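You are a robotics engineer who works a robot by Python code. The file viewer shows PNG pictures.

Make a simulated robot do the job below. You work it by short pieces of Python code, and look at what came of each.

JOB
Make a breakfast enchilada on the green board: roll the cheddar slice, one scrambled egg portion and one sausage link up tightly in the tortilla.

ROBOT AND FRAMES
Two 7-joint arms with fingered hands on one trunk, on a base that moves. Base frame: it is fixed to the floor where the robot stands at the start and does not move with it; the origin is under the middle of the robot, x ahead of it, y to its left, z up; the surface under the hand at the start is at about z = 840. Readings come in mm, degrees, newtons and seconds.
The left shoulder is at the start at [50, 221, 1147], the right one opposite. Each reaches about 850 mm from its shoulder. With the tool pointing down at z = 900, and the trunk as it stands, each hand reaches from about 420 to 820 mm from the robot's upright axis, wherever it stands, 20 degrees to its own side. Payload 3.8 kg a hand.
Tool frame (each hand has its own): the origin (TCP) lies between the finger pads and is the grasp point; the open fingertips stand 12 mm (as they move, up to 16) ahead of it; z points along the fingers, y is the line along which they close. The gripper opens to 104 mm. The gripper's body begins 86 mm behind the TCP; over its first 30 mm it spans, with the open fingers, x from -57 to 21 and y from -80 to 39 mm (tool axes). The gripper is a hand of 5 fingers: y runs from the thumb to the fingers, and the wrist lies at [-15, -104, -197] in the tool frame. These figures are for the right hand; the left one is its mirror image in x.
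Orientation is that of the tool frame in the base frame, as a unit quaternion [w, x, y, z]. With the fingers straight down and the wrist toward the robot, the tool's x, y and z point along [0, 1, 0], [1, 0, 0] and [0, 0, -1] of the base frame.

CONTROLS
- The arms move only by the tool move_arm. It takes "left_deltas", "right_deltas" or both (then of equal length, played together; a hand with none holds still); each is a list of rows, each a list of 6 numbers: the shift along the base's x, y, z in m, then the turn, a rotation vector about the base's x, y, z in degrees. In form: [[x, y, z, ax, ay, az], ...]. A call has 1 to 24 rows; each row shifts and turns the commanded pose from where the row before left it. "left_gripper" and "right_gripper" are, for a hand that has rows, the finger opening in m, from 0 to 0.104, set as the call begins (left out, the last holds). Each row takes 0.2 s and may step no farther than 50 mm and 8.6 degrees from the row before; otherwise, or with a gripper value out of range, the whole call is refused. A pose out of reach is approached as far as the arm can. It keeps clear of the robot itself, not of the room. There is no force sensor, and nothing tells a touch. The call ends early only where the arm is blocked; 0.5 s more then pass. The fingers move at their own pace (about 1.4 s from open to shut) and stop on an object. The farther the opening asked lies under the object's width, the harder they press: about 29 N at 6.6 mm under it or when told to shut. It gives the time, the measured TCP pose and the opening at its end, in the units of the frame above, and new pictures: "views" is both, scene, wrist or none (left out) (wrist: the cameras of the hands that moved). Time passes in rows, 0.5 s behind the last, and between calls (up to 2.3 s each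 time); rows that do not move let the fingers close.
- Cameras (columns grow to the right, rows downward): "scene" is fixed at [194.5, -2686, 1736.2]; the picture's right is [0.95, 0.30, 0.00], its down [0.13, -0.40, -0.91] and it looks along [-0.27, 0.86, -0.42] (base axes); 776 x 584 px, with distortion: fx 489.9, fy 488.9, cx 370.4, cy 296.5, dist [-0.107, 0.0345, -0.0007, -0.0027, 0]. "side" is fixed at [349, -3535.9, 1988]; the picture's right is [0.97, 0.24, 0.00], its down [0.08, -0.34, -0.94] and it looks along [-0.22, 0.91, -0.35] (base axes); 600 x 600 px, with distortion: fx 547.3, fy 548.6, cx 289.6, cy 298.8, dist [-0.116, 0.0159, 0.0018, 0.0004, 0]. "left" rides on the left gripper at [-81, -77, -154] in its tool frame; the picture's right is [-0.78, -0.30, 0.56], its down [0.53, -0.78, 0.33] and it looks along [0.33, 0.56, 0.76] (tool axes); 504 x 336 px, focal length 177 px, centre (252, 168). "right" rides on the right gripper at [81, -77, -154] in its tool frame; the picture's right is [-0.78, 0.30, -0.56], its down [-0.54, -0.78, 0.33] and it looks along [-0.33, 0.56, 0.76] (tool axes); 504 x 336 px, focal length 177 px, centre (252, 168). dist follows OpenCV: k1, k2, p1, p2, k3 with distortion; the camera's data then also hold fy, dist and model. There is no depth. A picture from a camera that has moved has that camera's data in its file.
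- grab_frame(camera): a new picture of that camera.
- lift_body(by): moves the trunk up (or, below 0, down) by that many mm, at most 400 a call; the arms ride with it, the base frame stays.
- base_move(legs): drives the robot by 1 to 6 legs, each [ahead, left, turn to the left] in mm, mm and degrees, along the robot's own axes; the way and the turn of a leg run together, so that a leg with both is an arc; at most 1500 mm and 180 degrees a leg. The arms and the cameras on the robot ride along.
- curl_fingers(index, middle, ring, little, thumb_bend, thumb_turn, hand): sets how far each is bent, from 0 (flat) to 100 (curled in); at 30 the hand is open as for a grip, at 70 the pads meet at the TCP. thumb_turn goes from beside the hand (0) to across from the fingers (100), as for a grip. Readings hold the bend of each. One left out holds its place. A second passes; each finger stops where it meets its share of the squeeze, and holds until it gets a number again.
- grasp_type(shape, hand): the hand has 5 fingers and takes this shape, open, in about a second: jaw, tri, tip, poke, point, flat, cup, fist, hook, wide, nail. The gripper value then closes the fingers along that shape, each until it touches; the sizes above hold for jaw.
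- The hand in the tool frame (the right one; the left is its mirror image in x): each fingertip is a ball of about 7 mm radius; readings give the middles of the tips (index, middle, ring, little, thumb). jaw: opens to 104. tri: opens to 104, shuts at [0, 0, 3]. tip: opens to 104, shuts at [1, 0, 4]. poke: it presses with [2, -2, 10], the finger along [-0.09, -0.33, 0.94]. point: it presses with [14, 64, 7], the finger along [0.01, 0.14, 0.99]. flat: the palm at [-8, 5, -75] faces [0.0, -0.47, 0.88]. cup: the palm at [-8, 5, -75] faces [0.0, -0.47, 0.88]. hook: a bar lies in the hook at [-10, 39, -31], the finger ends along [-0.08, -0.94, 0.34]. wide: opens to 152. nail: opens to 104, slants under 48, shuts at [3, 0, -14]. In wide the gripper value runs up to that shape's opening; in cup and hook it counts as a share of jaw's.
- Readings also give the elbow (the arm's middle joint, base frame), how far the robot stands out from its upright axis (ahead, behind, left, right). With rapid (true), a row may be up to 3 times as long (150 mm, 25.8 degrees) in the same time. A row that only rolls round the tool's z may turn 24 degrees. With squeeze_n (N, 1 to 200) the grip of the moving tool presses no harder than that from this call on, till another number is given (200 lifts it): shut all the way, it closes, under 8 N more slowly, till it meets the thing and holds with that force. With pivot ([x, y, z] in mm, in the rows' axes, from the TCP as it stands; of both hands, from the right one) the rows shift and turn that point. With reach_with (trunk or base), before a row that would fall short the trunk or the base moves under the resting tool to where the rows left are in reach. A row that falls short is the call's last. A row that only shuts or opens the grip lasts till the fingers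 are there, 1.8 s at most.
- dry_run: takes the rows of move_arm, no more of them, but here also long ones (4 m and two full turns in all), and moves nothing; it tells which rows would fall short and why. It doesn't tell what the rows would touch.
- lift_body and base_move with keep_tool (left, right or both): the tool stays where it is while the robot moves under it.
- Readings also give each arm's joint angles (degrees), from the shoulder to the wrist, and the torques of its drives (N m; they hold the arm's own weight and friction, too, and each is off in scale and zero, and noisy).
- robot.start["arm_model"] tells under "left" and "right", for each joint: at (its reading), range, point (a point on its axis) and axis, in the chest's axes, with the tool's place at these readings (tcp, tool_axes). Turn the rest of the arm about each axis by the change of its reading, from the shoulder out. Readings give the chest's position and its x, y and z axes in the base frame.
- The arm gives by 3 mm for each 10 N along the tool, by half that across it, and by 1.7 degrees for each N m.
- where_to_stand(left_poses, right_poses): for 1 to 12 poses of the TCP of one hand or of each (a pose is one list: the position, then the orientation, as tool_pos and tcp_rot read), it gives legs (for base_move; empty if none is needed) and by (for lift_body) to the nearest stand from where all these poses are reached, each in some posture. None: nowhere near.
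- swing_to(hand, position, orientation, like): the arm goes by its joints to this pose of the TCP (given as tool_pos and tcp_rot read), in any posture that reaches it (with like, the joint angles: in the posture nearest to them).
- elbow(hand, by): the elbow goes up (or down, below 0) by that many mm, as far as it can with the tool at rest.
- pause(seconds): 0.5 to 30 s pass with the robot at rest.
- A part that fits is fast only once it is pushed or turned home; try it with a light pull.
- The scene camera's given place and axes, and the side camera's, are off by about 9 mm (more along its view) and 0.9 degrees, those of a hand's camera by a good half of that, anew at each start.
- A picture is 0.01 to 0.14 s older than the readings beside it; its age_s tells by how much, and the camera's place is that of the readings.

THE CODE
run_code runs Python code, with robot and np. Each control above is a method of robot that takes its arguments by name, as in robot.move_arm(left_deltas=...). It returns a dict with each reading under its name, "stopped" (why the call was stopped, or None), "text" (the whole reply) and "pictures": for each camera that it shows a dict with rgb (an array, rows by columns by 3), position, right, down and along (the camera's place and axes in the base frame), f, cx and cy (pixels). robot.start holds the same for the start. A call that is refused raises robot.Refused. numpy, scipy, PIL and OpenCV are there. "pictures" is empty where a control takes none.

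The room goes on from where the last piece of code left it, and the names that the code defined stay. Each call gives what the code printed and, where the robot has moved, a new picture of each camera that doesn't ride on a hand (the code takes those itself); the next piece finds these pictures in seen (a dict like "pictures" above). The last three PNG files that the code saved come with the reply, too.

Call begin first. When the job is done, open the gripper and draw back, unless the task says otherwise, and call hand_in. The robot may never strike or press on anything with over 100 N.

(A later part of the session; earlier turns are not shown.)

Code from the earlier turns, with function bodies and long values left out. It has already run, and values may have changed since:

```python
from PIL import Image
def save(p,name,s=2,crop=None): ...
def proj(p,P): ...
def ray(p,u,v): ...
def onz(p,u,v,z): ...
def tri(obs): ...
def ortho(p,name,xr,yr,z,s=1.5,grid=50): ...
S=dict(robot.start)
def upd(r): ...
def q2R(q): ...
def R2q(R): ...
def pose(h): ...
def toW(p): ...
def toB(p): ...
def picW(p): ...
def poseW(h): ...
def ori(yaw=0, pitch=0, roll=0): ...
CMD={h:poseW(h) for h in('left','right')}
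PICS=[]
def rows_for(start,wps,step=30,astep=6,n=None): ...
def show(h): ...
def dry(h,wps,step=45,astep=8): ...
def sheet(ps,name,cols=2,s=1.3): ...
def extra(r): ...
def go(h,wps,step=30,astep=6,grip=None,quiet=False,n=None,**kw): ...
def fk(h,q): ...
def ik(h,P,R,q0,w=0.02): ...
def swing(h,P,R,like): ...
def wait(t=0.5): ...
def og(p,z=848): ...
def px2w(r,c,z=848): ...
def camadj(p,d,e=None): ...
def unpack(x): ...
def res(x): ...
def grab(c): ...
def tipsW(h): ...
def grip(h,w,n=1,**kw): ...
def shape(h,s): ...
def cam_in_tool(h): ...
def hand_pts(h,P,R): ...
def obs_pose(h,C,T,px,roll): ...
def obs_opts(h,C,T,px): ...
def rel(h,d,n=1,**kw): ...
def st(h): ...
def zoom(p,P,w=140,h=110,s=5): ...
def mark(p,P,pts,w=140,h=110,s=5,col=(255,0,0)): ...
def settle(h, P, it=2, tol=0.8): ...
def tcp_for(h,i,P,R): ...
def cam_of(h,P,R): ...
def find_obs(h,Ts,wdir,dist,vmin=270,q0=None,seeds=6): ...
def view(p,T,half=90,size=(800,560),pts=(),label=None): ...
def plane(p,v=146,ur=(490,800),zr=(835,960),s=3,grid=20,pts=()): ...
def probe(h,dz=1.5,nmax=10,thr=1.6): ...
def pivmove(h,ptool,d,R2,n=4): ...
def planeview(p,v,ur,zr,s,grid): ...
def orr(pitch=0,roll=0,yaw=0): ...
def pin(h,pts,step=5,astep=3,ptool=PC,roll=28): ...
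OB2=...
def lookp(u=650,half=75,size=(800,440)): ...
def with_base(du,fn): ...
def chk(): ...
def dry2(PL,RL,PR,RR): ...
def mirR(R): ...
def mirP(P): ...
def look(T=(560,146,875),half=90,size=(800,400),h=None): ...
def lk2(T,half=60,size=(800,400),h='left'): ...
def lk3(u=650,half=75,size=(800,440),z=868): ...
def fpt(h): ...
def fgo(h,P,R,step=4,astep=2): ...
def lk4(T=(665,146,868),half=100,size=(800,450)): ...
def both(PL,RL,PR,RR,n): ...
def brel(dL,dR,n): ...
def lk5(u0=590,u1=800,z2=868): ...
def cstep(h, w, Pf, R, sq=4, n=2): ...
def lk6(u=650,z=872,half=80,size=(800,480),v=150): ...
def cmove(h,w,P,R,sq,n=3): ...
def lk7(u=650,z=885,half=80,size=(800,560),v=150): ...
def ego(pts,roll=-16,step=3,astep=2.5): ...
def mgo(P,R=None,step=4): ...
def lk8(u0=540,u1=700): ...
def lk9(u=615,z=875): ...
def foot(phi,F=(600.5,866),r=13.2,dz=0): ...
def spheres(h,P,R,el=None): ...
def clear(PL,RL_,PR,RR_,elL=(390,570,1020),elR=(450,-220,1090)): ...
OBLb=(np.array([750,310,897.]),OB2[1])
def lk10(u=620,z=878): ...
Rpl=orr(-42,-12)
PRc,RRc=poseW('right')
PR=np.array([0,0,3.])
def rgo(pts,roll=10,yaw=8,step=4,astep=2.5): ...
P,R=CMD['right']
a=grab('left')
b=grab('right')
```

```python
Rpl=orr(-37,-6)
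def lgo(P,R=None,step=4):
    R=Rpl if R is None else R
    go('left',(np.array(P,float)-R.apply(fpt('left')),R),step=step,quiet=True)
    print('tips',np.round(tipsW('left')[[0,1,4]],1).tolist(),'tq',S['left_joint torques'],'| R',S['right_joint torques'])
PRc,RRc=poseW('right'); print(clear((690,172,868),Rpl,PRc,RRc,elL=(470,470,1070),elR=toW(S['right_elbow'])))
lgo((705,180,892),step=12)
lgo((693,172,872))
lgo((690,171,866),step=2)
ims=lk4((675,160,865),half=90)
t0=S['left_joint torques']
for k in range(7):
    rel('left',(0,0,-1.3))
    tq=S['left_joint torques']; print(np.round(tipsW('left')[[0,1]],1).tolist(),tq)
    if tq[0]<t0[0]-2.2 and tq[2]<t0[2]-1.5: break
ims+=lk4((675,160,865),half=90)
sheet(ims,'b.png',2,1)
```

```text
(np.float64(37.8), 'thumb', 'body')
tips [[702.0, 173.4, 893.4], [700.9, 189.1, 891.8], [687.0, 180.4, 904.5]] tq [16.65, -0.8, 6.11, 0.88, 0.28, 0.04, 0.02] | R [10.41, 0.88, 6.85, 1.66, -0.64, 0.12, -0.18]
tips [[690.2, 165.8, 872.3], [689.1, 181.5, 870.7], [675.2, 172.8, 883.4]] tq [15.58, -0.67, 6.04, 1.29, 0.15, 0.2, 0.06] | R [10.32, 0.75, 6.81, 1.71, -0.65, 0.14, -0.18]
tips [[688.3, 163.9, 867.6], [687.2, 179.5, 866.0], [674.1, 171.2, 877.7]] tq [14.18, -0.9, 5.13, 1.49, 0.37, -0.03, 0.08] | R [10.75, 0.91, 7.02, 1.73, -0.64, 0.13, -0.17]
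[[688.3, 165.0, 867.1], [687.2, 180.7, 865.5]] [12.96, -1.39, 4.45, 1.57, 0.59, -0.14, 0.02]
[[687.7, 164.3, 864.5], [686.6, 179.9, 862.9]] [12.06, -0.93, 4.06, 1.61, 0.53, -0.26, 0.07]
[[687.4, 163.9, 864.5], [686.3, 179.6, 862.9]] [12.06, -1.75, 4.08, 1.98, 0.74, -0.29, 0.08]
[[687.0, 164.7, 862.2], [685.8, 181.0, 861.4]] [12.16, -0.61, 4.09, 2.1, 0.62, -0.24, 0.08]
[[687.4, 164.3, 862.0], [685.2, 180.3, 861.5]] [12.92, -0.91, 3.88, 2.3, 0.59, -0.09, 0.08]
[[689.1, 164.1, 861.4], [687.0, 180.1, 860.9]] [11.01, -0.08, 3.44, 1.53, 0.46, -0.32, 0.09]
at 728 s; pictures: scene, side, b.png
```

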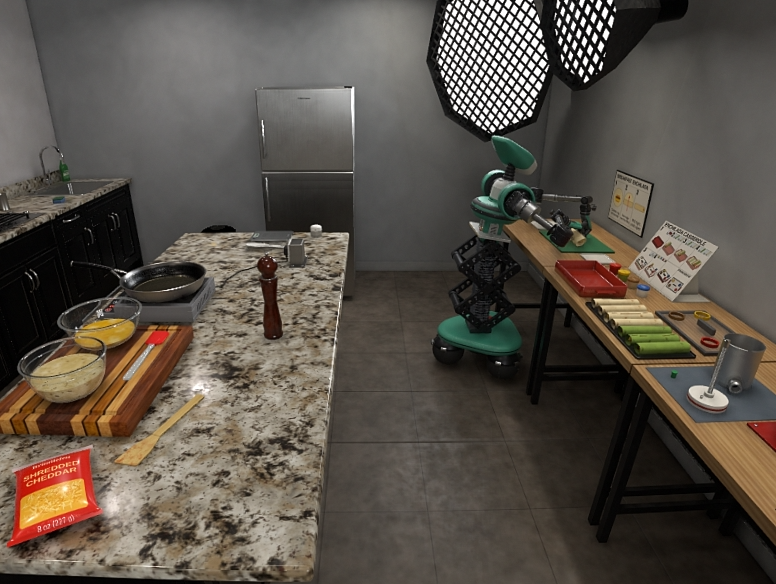

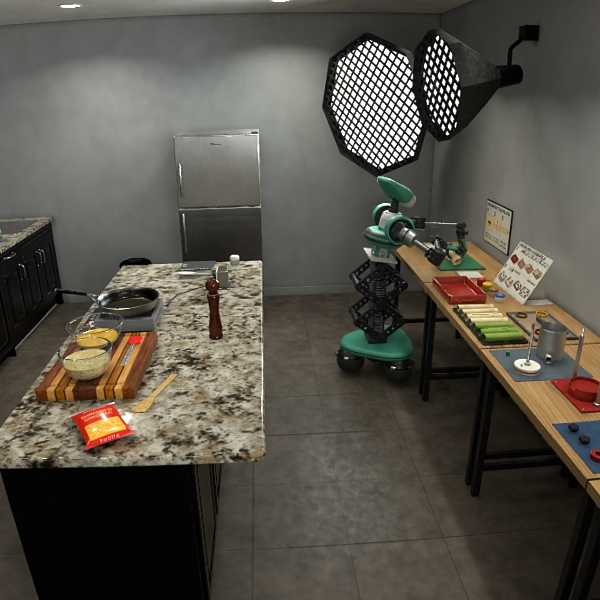

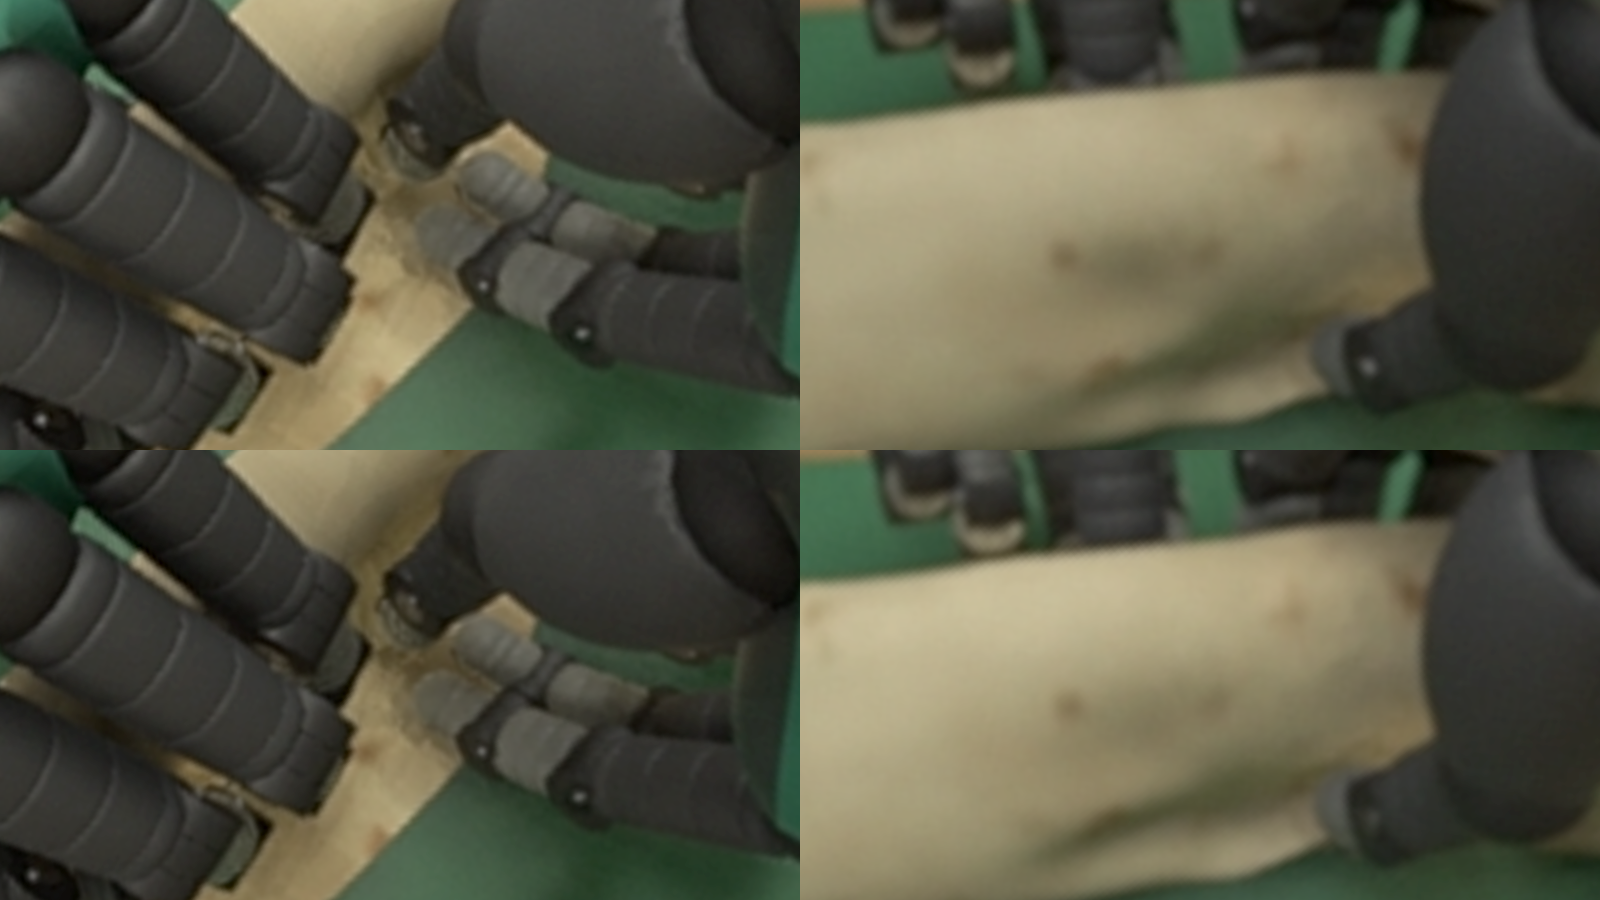

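```python
def lk11(u=660):
    a=grab('left');b=grab('right')
    return [ortho(a,None,(u-70,u+60),(0,290),852,2.75,grid=20),view(b,(u-20,150,875),130,(800,360))]
rgo([(646,137,875,18)],step=2); print(S['left_joint torques'])
rgo([(641,137,875,16)],step=2); print(S['left_joint torques'])
ims=lk11()
rgo([(636,137,875,14)],step=2); print(S['left_joint torques'])
ims+=lk11()
sheet(ims,'b.png',2,1)
```

```text
clamp at [644.  134.4 874.8] tips [[661.5, 143.8, 881.0], [663.9, 126.2, 877.7], [624.6, 132.3, 869.1]] w 25.0 tq [11.06, 1.0, 7.49, 2.16, -0.68, 0.12, -0.22]
[11.6, -0.85, 3.29, 1.4, 0.5, -0.05, 0.12]
clamp at [640.  134.8 874.7] tips [[658.7, 144.1, 881.0], [660.0, 126.6, 877.1], [620.5, 132.7, 869.5]] w 25.0 tq [10.03, 0.7, 6.35, 2.12, -0.33, 0.26, -0.19]
[11.6, -1.01, 3.62, 1.16, 0.37, 0.1, 0.14]
clamp at [633.4 134.8 874.5] tips [[652.3, 144.1, 880.0], [653.5, 126.6, 876.1], [613.7, 132.7, 870.1]] w 25.0 tq [10.92, 0.2, 7.2, 2.14, -0.47, 0.08, -0.2]
[11.65, -0.7, 3.42, 0.79, 0.28, 0.17, 0.09]
at 732 s; pictures: scene, side, b.png
```

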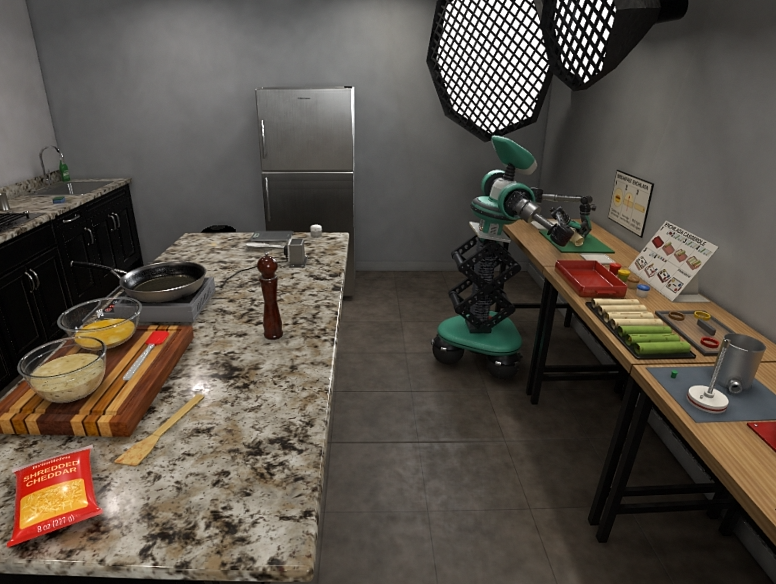

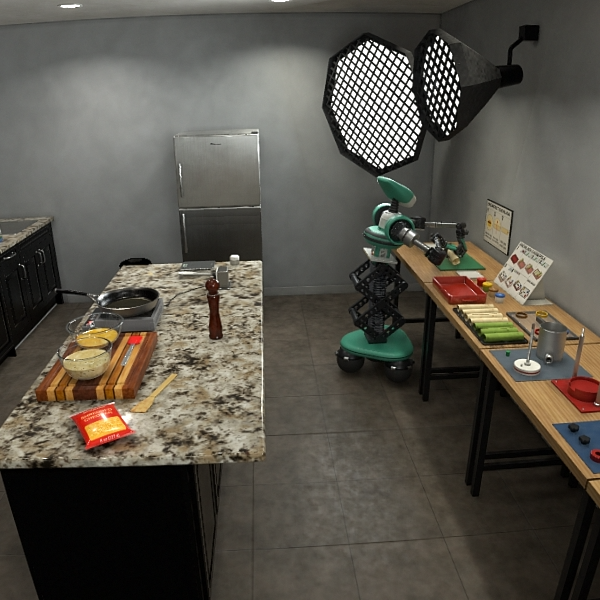

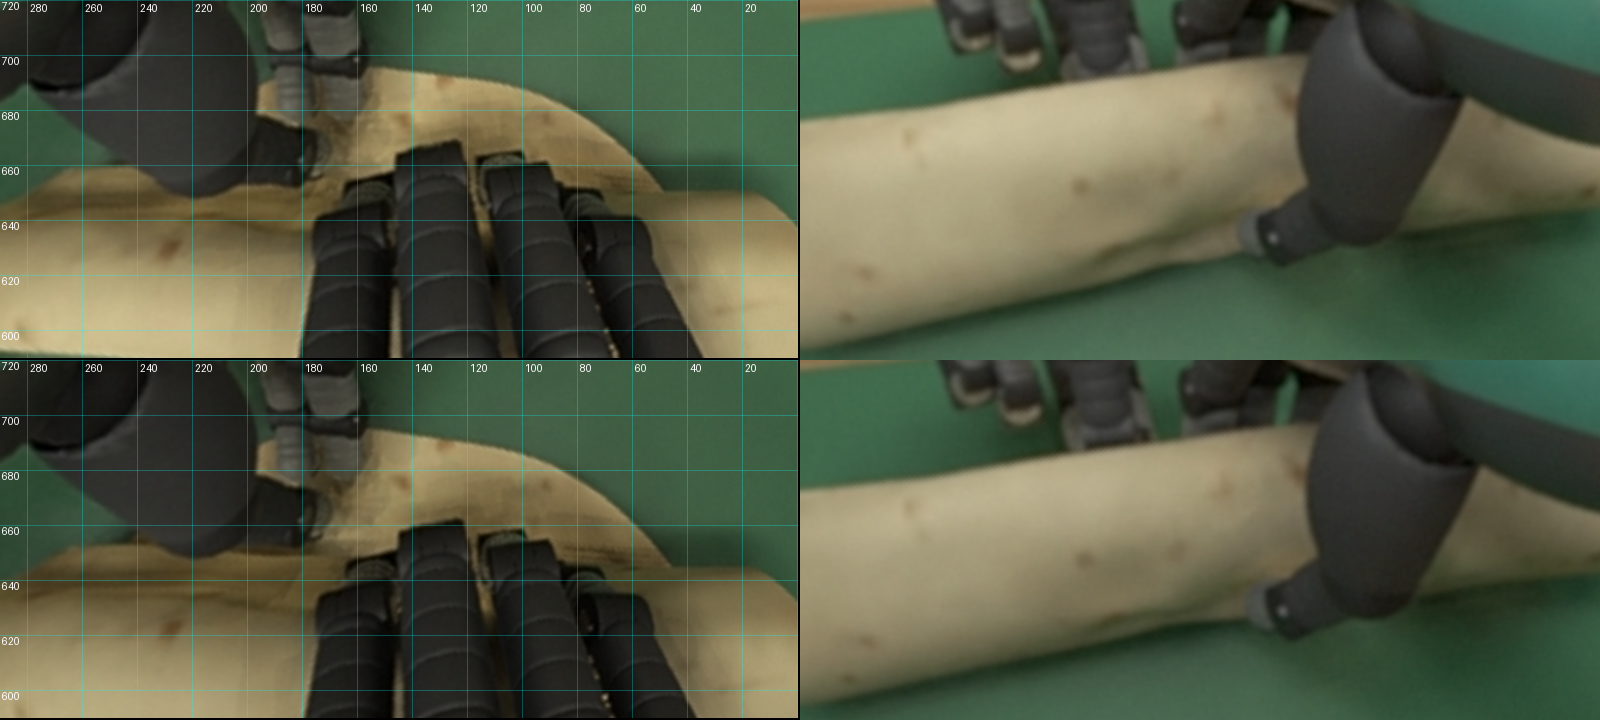

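```python
rgo([(632,137,875,11)],step=2); print(S['left_joint torques'])
ims=lk11(650)
rgo([(628,137,875,8)],step=2); print(S['left_joint torques'])
ims+=lk11(650)
sheet(ims,'b.png',2,1)
```

```text
clamp at [630.6 135.4 874.5] tips [[649.8, 144.8, 879.0], [650.8, 127.2, 875.0], [610.7, 133.3, 871.1]] w 25.0 tq [10.42, 1.26, 7.4, 2.14, -0.51, 0.03, -0.21]
[11.58, -0.7, 3.6, 0.56, 0.23, 0.14, 0.05]
clamp at [627.2 134.  873.9] tips [[646.6, 143.3, 877.3], [647.4, 125.8, 873.3], [607.4, 132.6, 871.7]] w 25.0 tq [10.85, 1.01, 7.07, 2.11, -0.16, -0.1, -0.25]
[11.4, 0.13, 3.41, 0.77, 0.12, 0.2, 0.16]
at 734 s; pictures: scene, side, b.png
```

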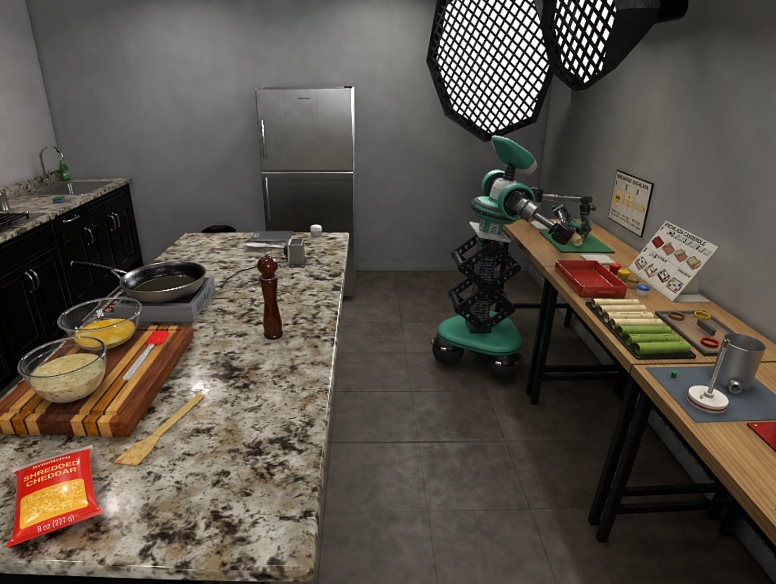

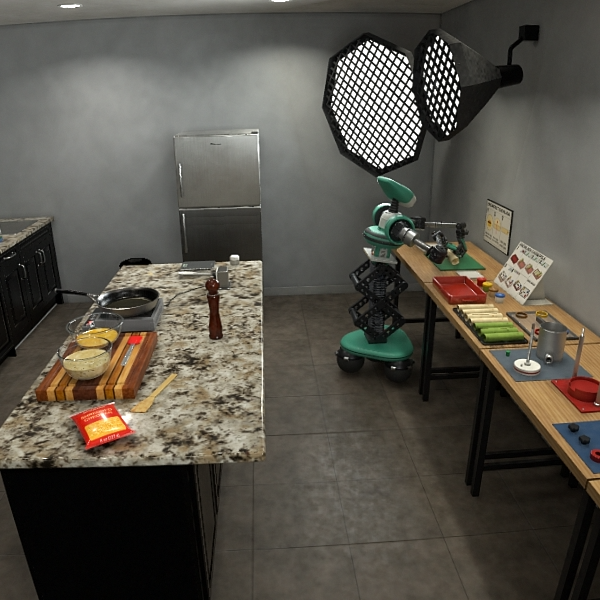

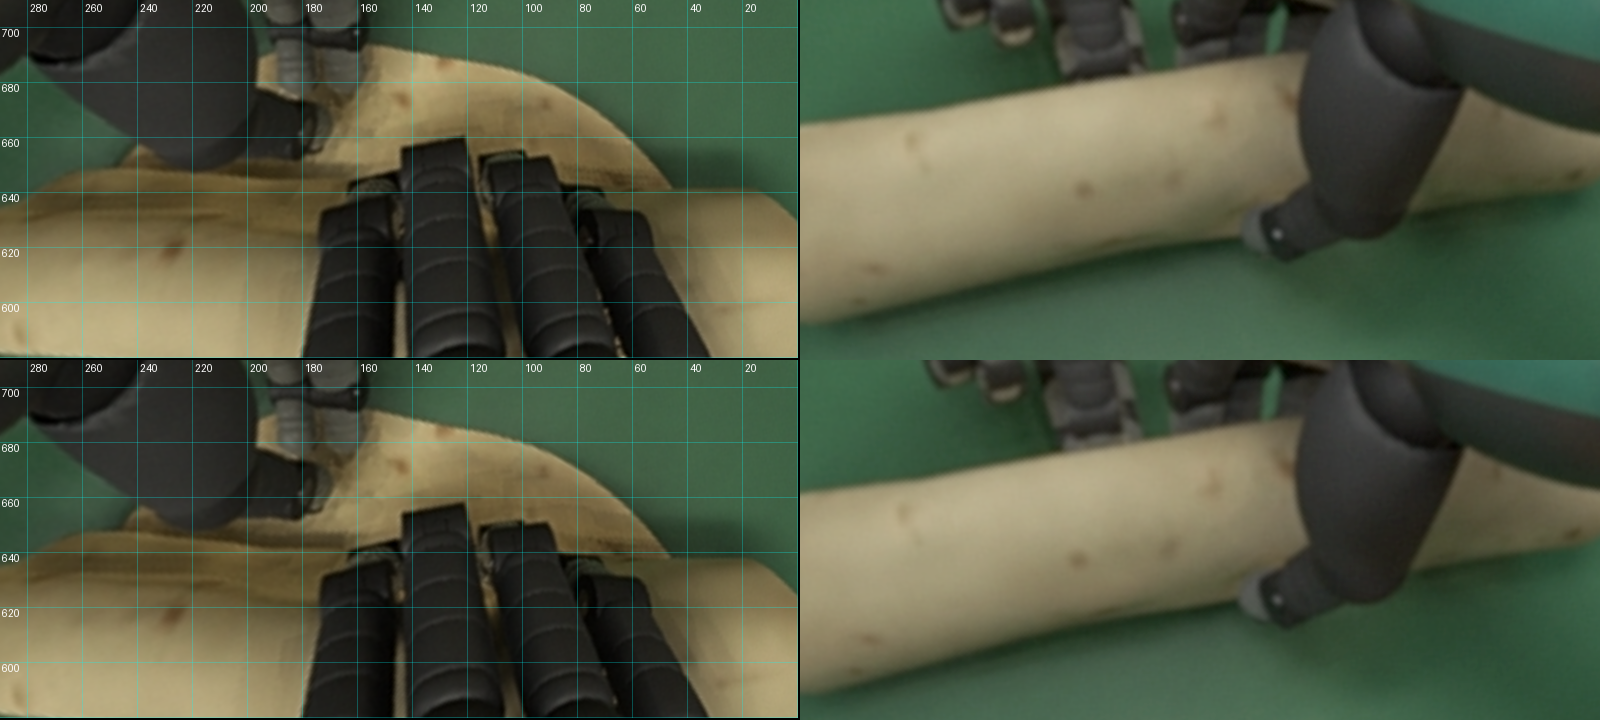

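```python
rgo([(629,137,873.5,6)],step=2)
rel('left',(3,0,7),n=2); st('right')
go('left',(np.array([725,215,925.]),Rpl),step=12,quiet=True)
a=grab('left')
go('left',(np.array([735,290,950.]),orr(-38,-28)),step=20,astep=5,quiet=True)
shape('left','fist')
OBLb=(np.array([772,310,897.]),OB2[1])
go('left',[(np.array([760,310,950.]),OB2[1]),OBLb],step=20,astep=5)
ims=lk10(635)
ims[3]=ortho(a,None,(555,735),(0,290),852,2.75,grid=20)
sheet(ims,'b.png',2,1); st('right')
```

```text
clamp at [627.5 135.3 873.7] tips [[647.0, 144.5, 876.6], [647.6, 127.1, 872.4], [607.6, 133.9, 872.2]] w 25.2 tq [9.74, -0.01, 5.89, 1.73, 0.16, -0.09, -0.23]
cmd [628.8 136.5 876.4] pos [627.5 134.7 876.7] w 25.2 tipz [869.6 865.5 867.5 876.8 865.3] tq [9.51, 0.29, 5.62, 1.68, 0.13, -0.02, -0.21]
left pos [768.3 309.8 897.4] err [-3.7 -0.2  0.4] rot err [0.1 0.  0.1] grip 96.1 q [47.7, 34.6, -25.1, 67.0, 121.4, -68.3, -109.0] elb [371. 524. 956.]
cmd [628.8 136.5 876.4] pos [626.3 135.5 876.4] w 25.3 tipz [869.3 865.1 865.4 876.3 865. ] tq [10.41, 0.8, 6.63, 1.35, -0.32, 0.12, -0.21]
at 748 s; pictures: scene, side, b.png
```

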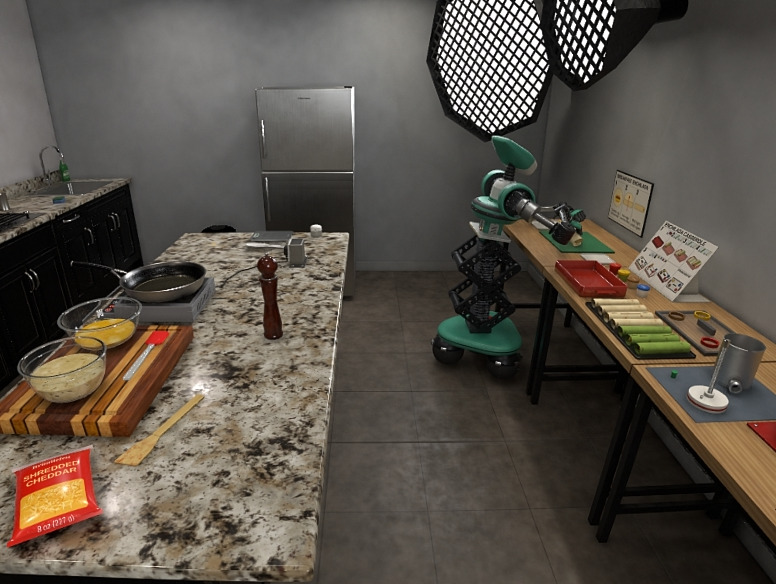

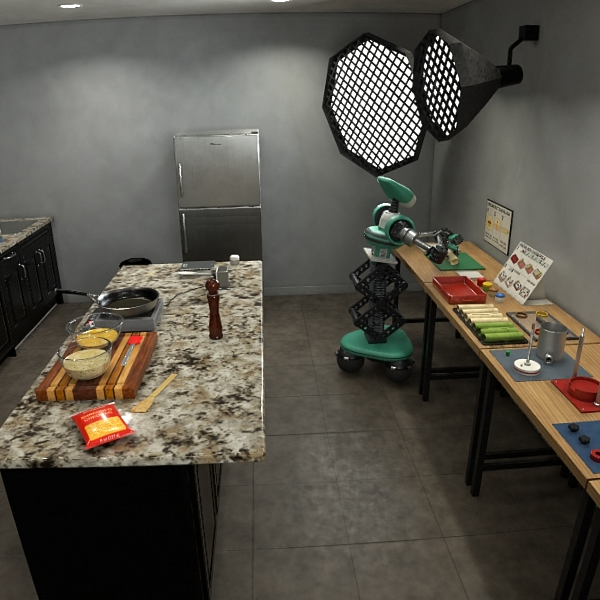

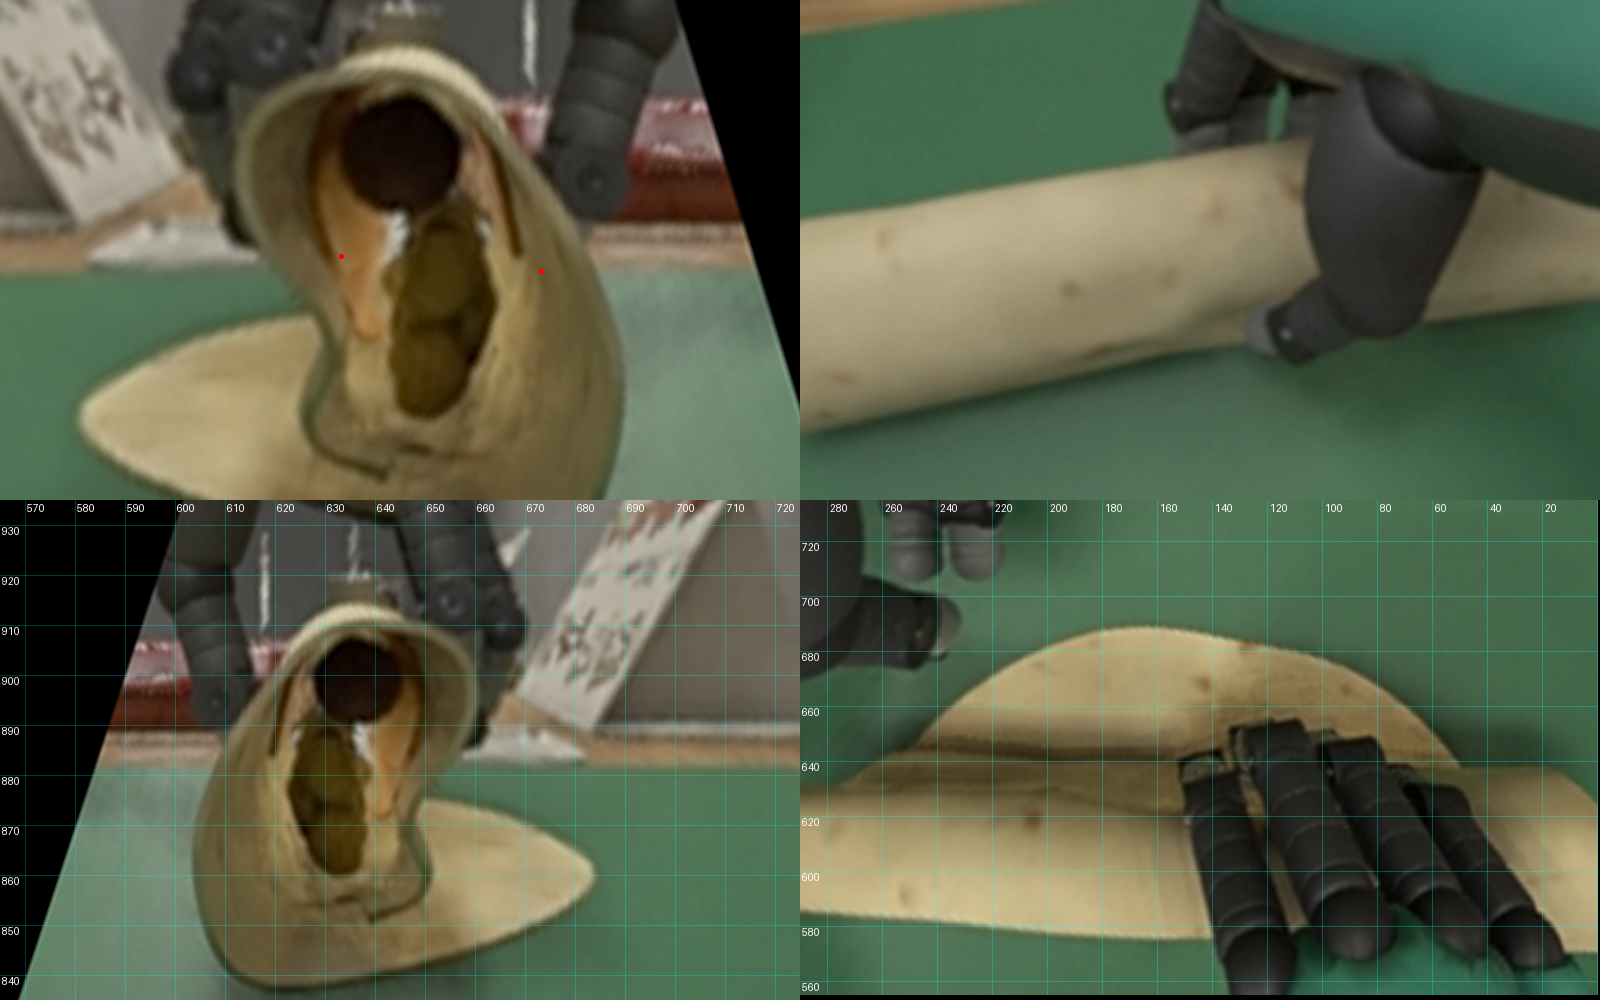

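```python
def rfoot(p,F=(629.5,865),r=8.6,dz=0):
    a=np.radians(-p); return (F[0]+10*(a+np.radians(6))+r*np.sin(a),137,F[1]+r*np.cos(a)+dz,p)
print(rfoot(6),rfoot(-26))
rgo([rfoot(-2),rfoot(-10)],roll=8,step=2,astep=2)
ims=lk6(645,878,75,(800,500))
rgo([rfoot(-18,dz=.3),rfoot(-26,dz=.5)],roll=6,step=2,astep=2)
ims+=lk6(645,878,75,(800,500))
sheet(ims,'b.png',2,1); print(np.round(tipsW('right'),1))
```

```text
(np.float64(628.6010552158982), 137, np.float64(873.5528883001672), 6) (np.float64(638.8550454687679), 137, np.float64(872.7296287981728), -26)
clamp at [633.  135.7 872.8] tips [[652.6, 144.9, 870.0], [652.1, 127.3, 866.4], [613.5, 134.4, 876.8]] w 25.3 tq [11.48, -0.26, 6.64, 0.95, 0.02, -0.08, -0.3]
clamp at [638.5 135.9 874.3] tips [[656.4, 145.1, 866.0], [655.2, 127.4, 863.3], [621.3, 133.7, 882.6]] w 25.3 tq [14.12, -0.02, 7.26, 1.14, -0.03, -0.13, -0.24]
[[656.4 145.1 866. ]
 [655.2 127.4 863.3]
 [655.7 109.9 866. ]
 [662.4  94.  875. ]
 [621.3 133.7 882.6]]
at 752 s; pictures: scene, side, b.png
```

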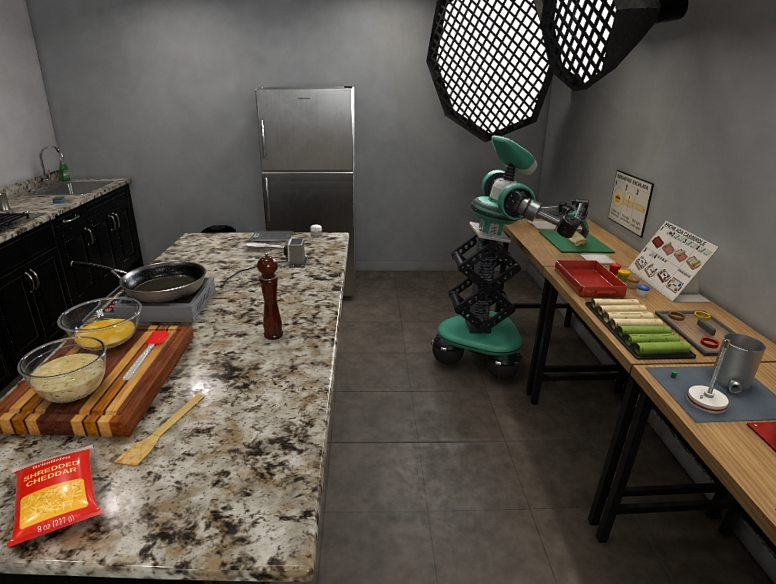

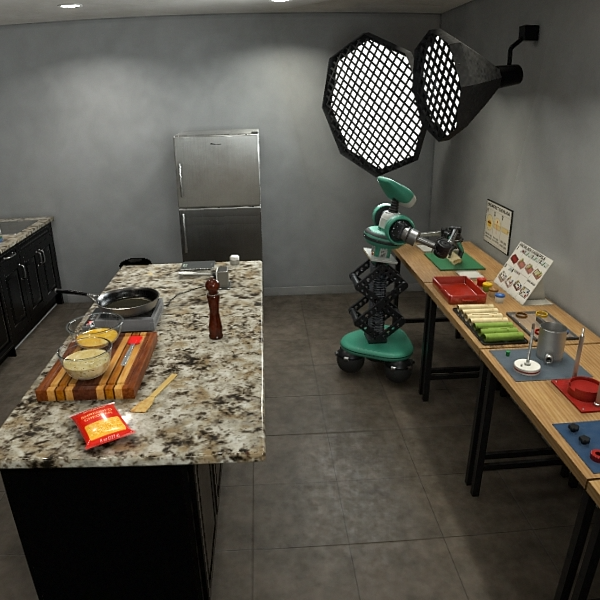

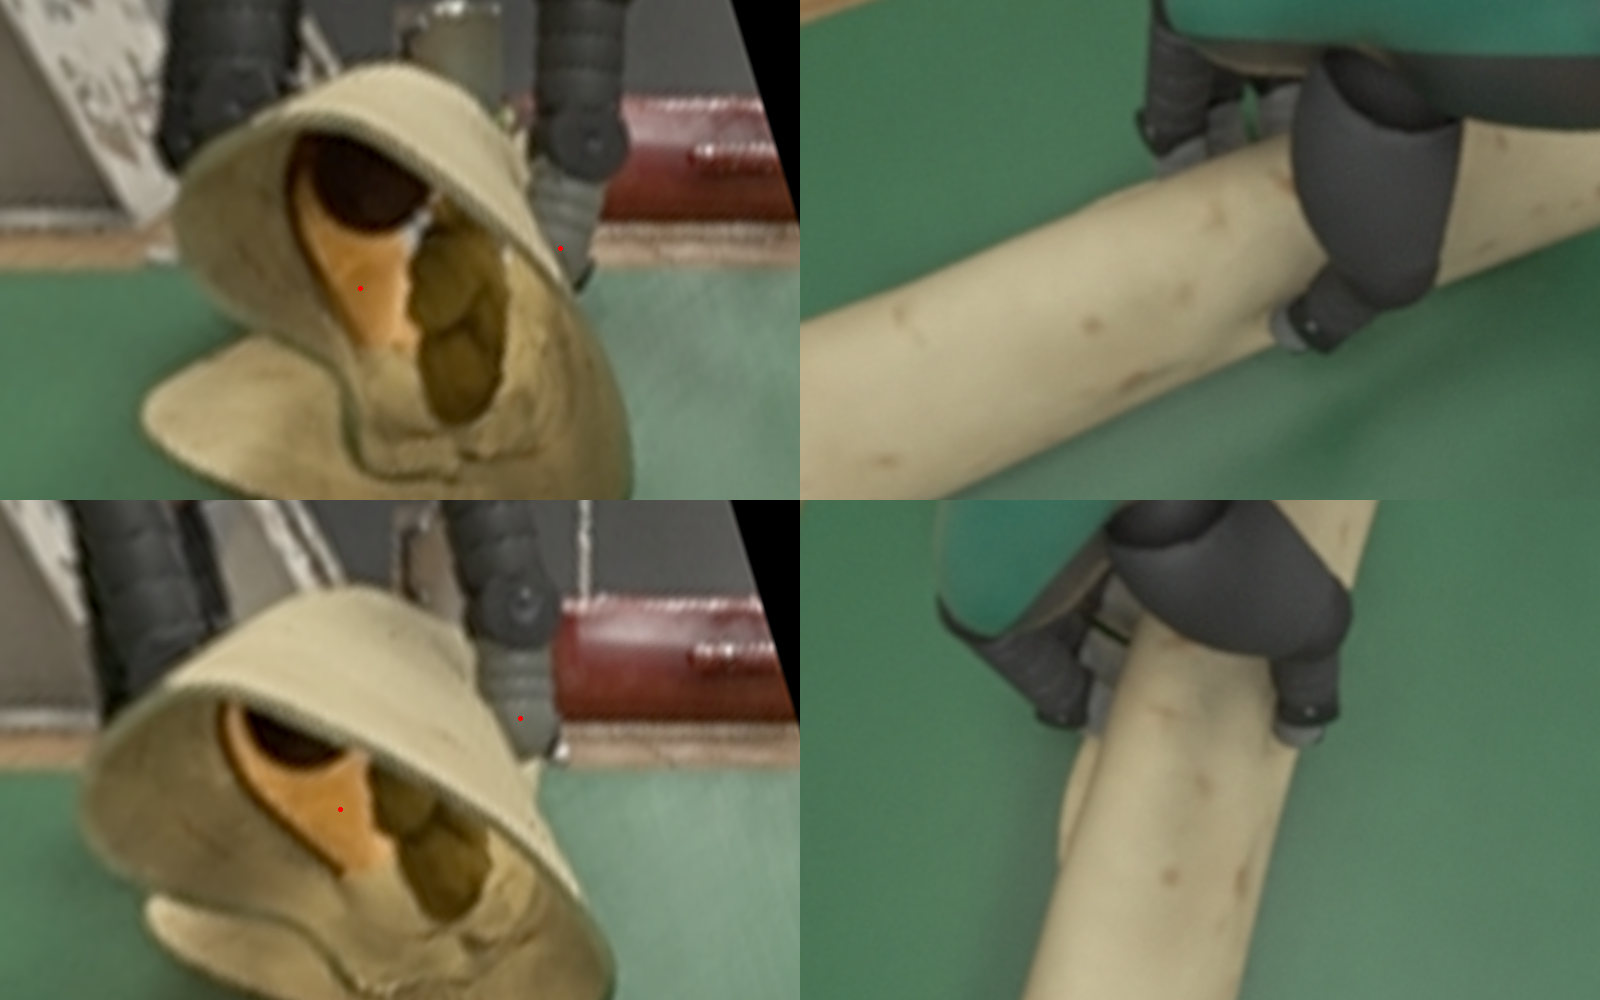

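```python
Rr=orr(-26,6,8)
cstep('right',34,(657,137,864.5),Rr,sq=10)
ims=lk6(650,875,75,(800,460))
cstep('right',40,(666,137,864.5),Rr,sq=10,n=3)
ims+=lk6(650,875,75,(800,460))
sheet(ims,'b.png',2,1)
```

```text
right tips [[655.2, 142.2, 863.1], [657.0, 126.3, 861.5], [611.1, 129.5, 885.6]] w 34.6 tq [15.31, -0.58, 8.46, 1.17, -0.22, 0.15, -0.2]
right tips [[665.7, 143.2, 864.2], [666.7, 126.0, 862.4], [617.7, 129.6, 888.5]] w 40.8 tq [15.62, -0.38, 8.74, 1.39, -0.33, 0.27, -0.18]
at 755 s; pictures: scene, side, b.png
```

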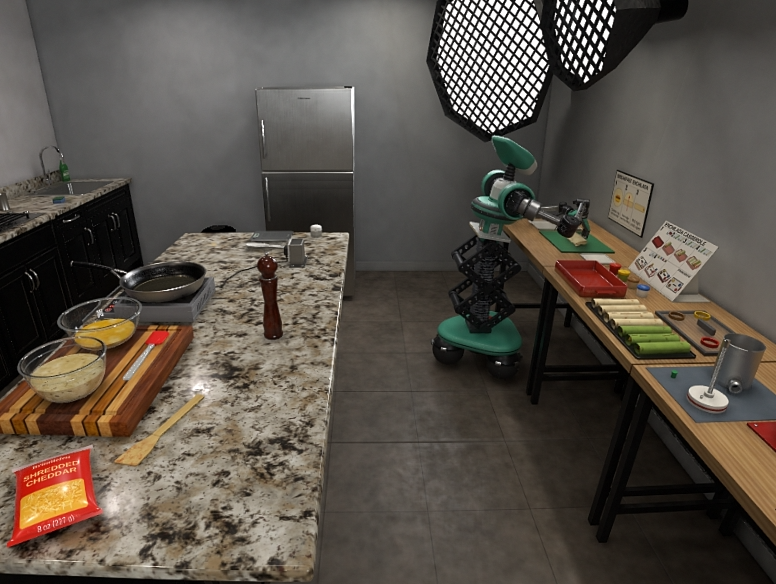

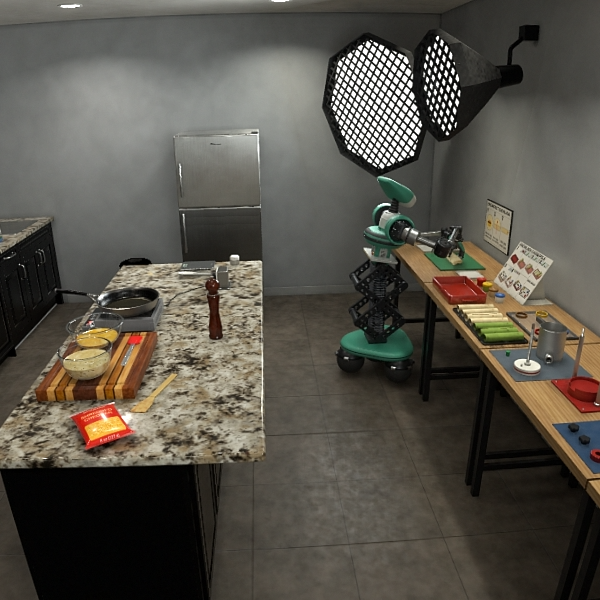

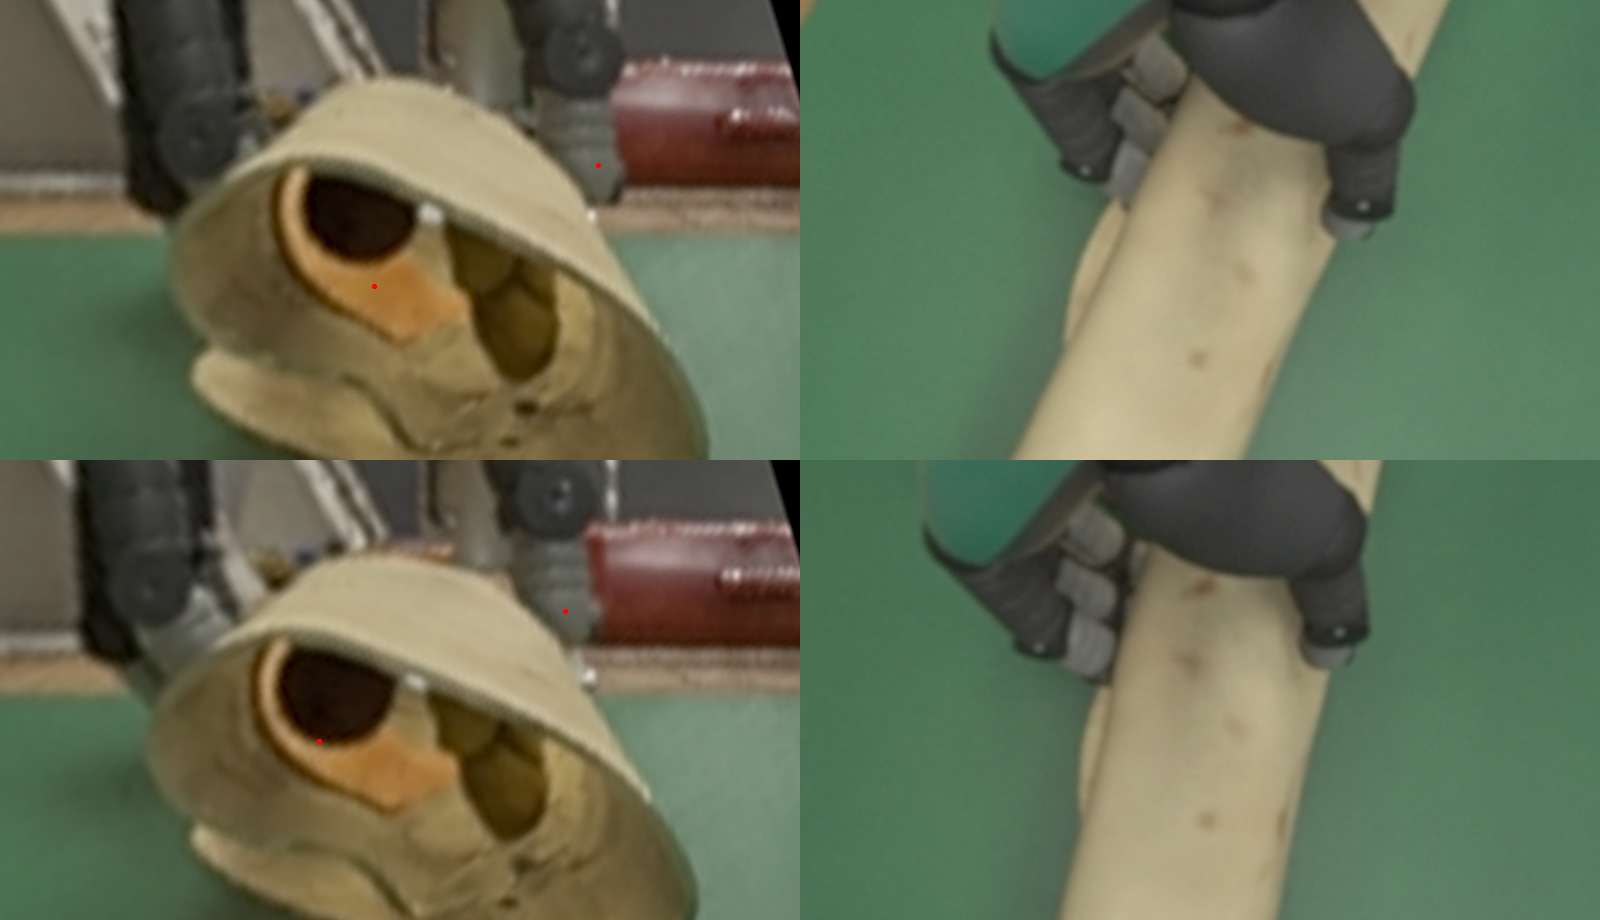

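```python
cstep('right',48,(676,137,865),Rr,sq=10,n=3)
ims=lk6(650,875,75,(800,460))
cstep('right',60,(689,137,865.5),Rr,sq=10,n=3)
ims+=lk6(650,875,75,(800,460))
sheet(ims,'b.png',2,1)
```

```text
right tips [[677.0, 144.0, 863.3], [675.7, 127.5, 862.6], [618.0, 129.5, 892.7]] w 49.2 tq [15.79, -0.6, 8.63, 1.23, -0.23, 0.25, -0.19]
right tips [[687.1, 143.9, 864.0], [688.6, 127.3, 861.2], [621.2, 127.4, 896.4]] w 58.9 tq [15.84, -0.42, 8.31, 1.18, -0.28, 0.27, -0.19]
at 757 s; pictures: scene, side, b.png
```

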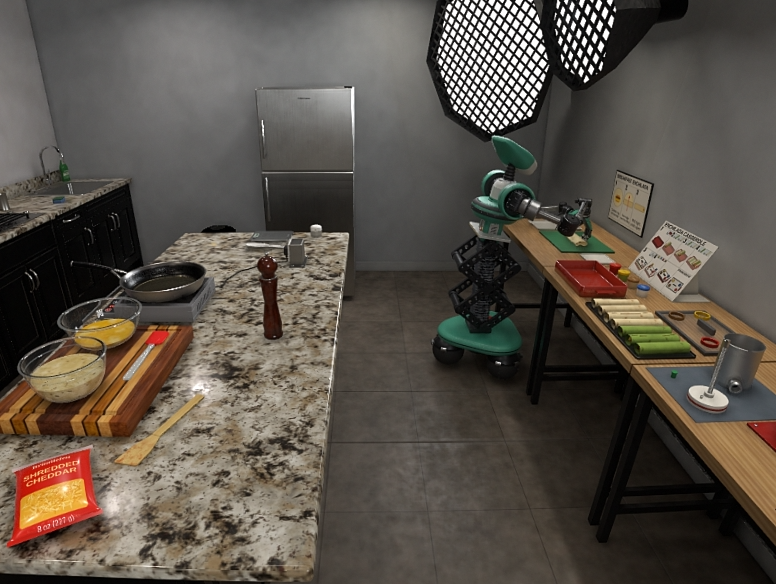

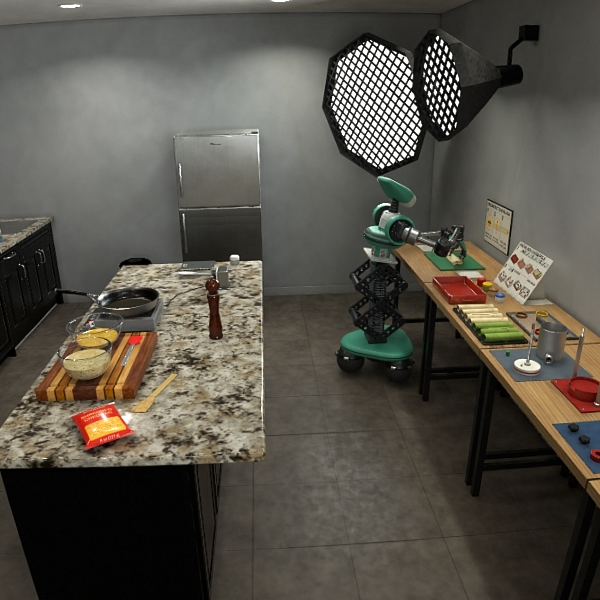

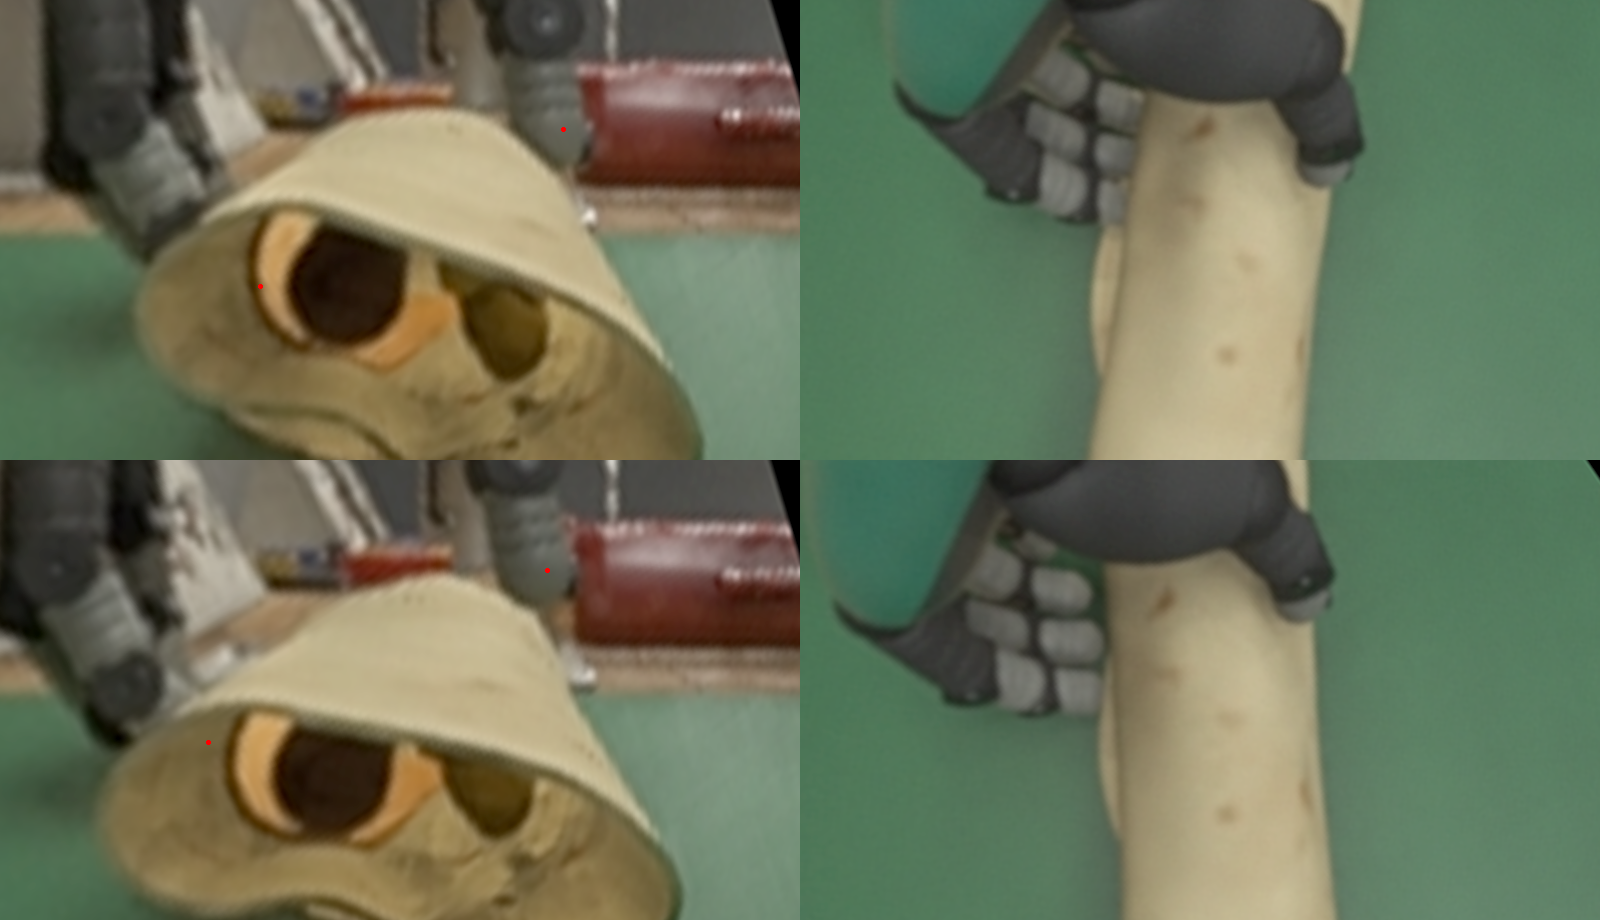

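```python
cstep('right',76,(702,137,868),Rr,sq=20,n=3)
rel('right',(12,0,30),n=3)
go('right',(np.array([672,60,965.]),orr(-30,8)),step=15,quiet=True)
upd(robot.pause(seconds=2))
a=grab('left');b=grab('right'); print(b['position'])
sheet([ortho(b,None,(570,750),(0,290),866,2.75,grid=10),view(a,(650,150,872),75,(800,495)),ortho(b,None,(570,750),(0,290),852,2.75,grid=10),plane(a,v=200,ur=(580,740),zr=(835,934),s=5,grid=10)],'b.png',2,1)
sheet([a,b],'a.png',2,1.6)
```

```text
right tips [[701.4, 143.3, 869.1], [703.3, 126.3, 866.7], [621.3, 124.2, 907.6]] w 75.5 tq [15.07, 0.3, 8.37, 1.4, -0.31, 0.29, -0.22]
[ 687.91469215  118.94964591 1151.89577906]
at 762 s; pictures: scene, side, b.png, a.png
```

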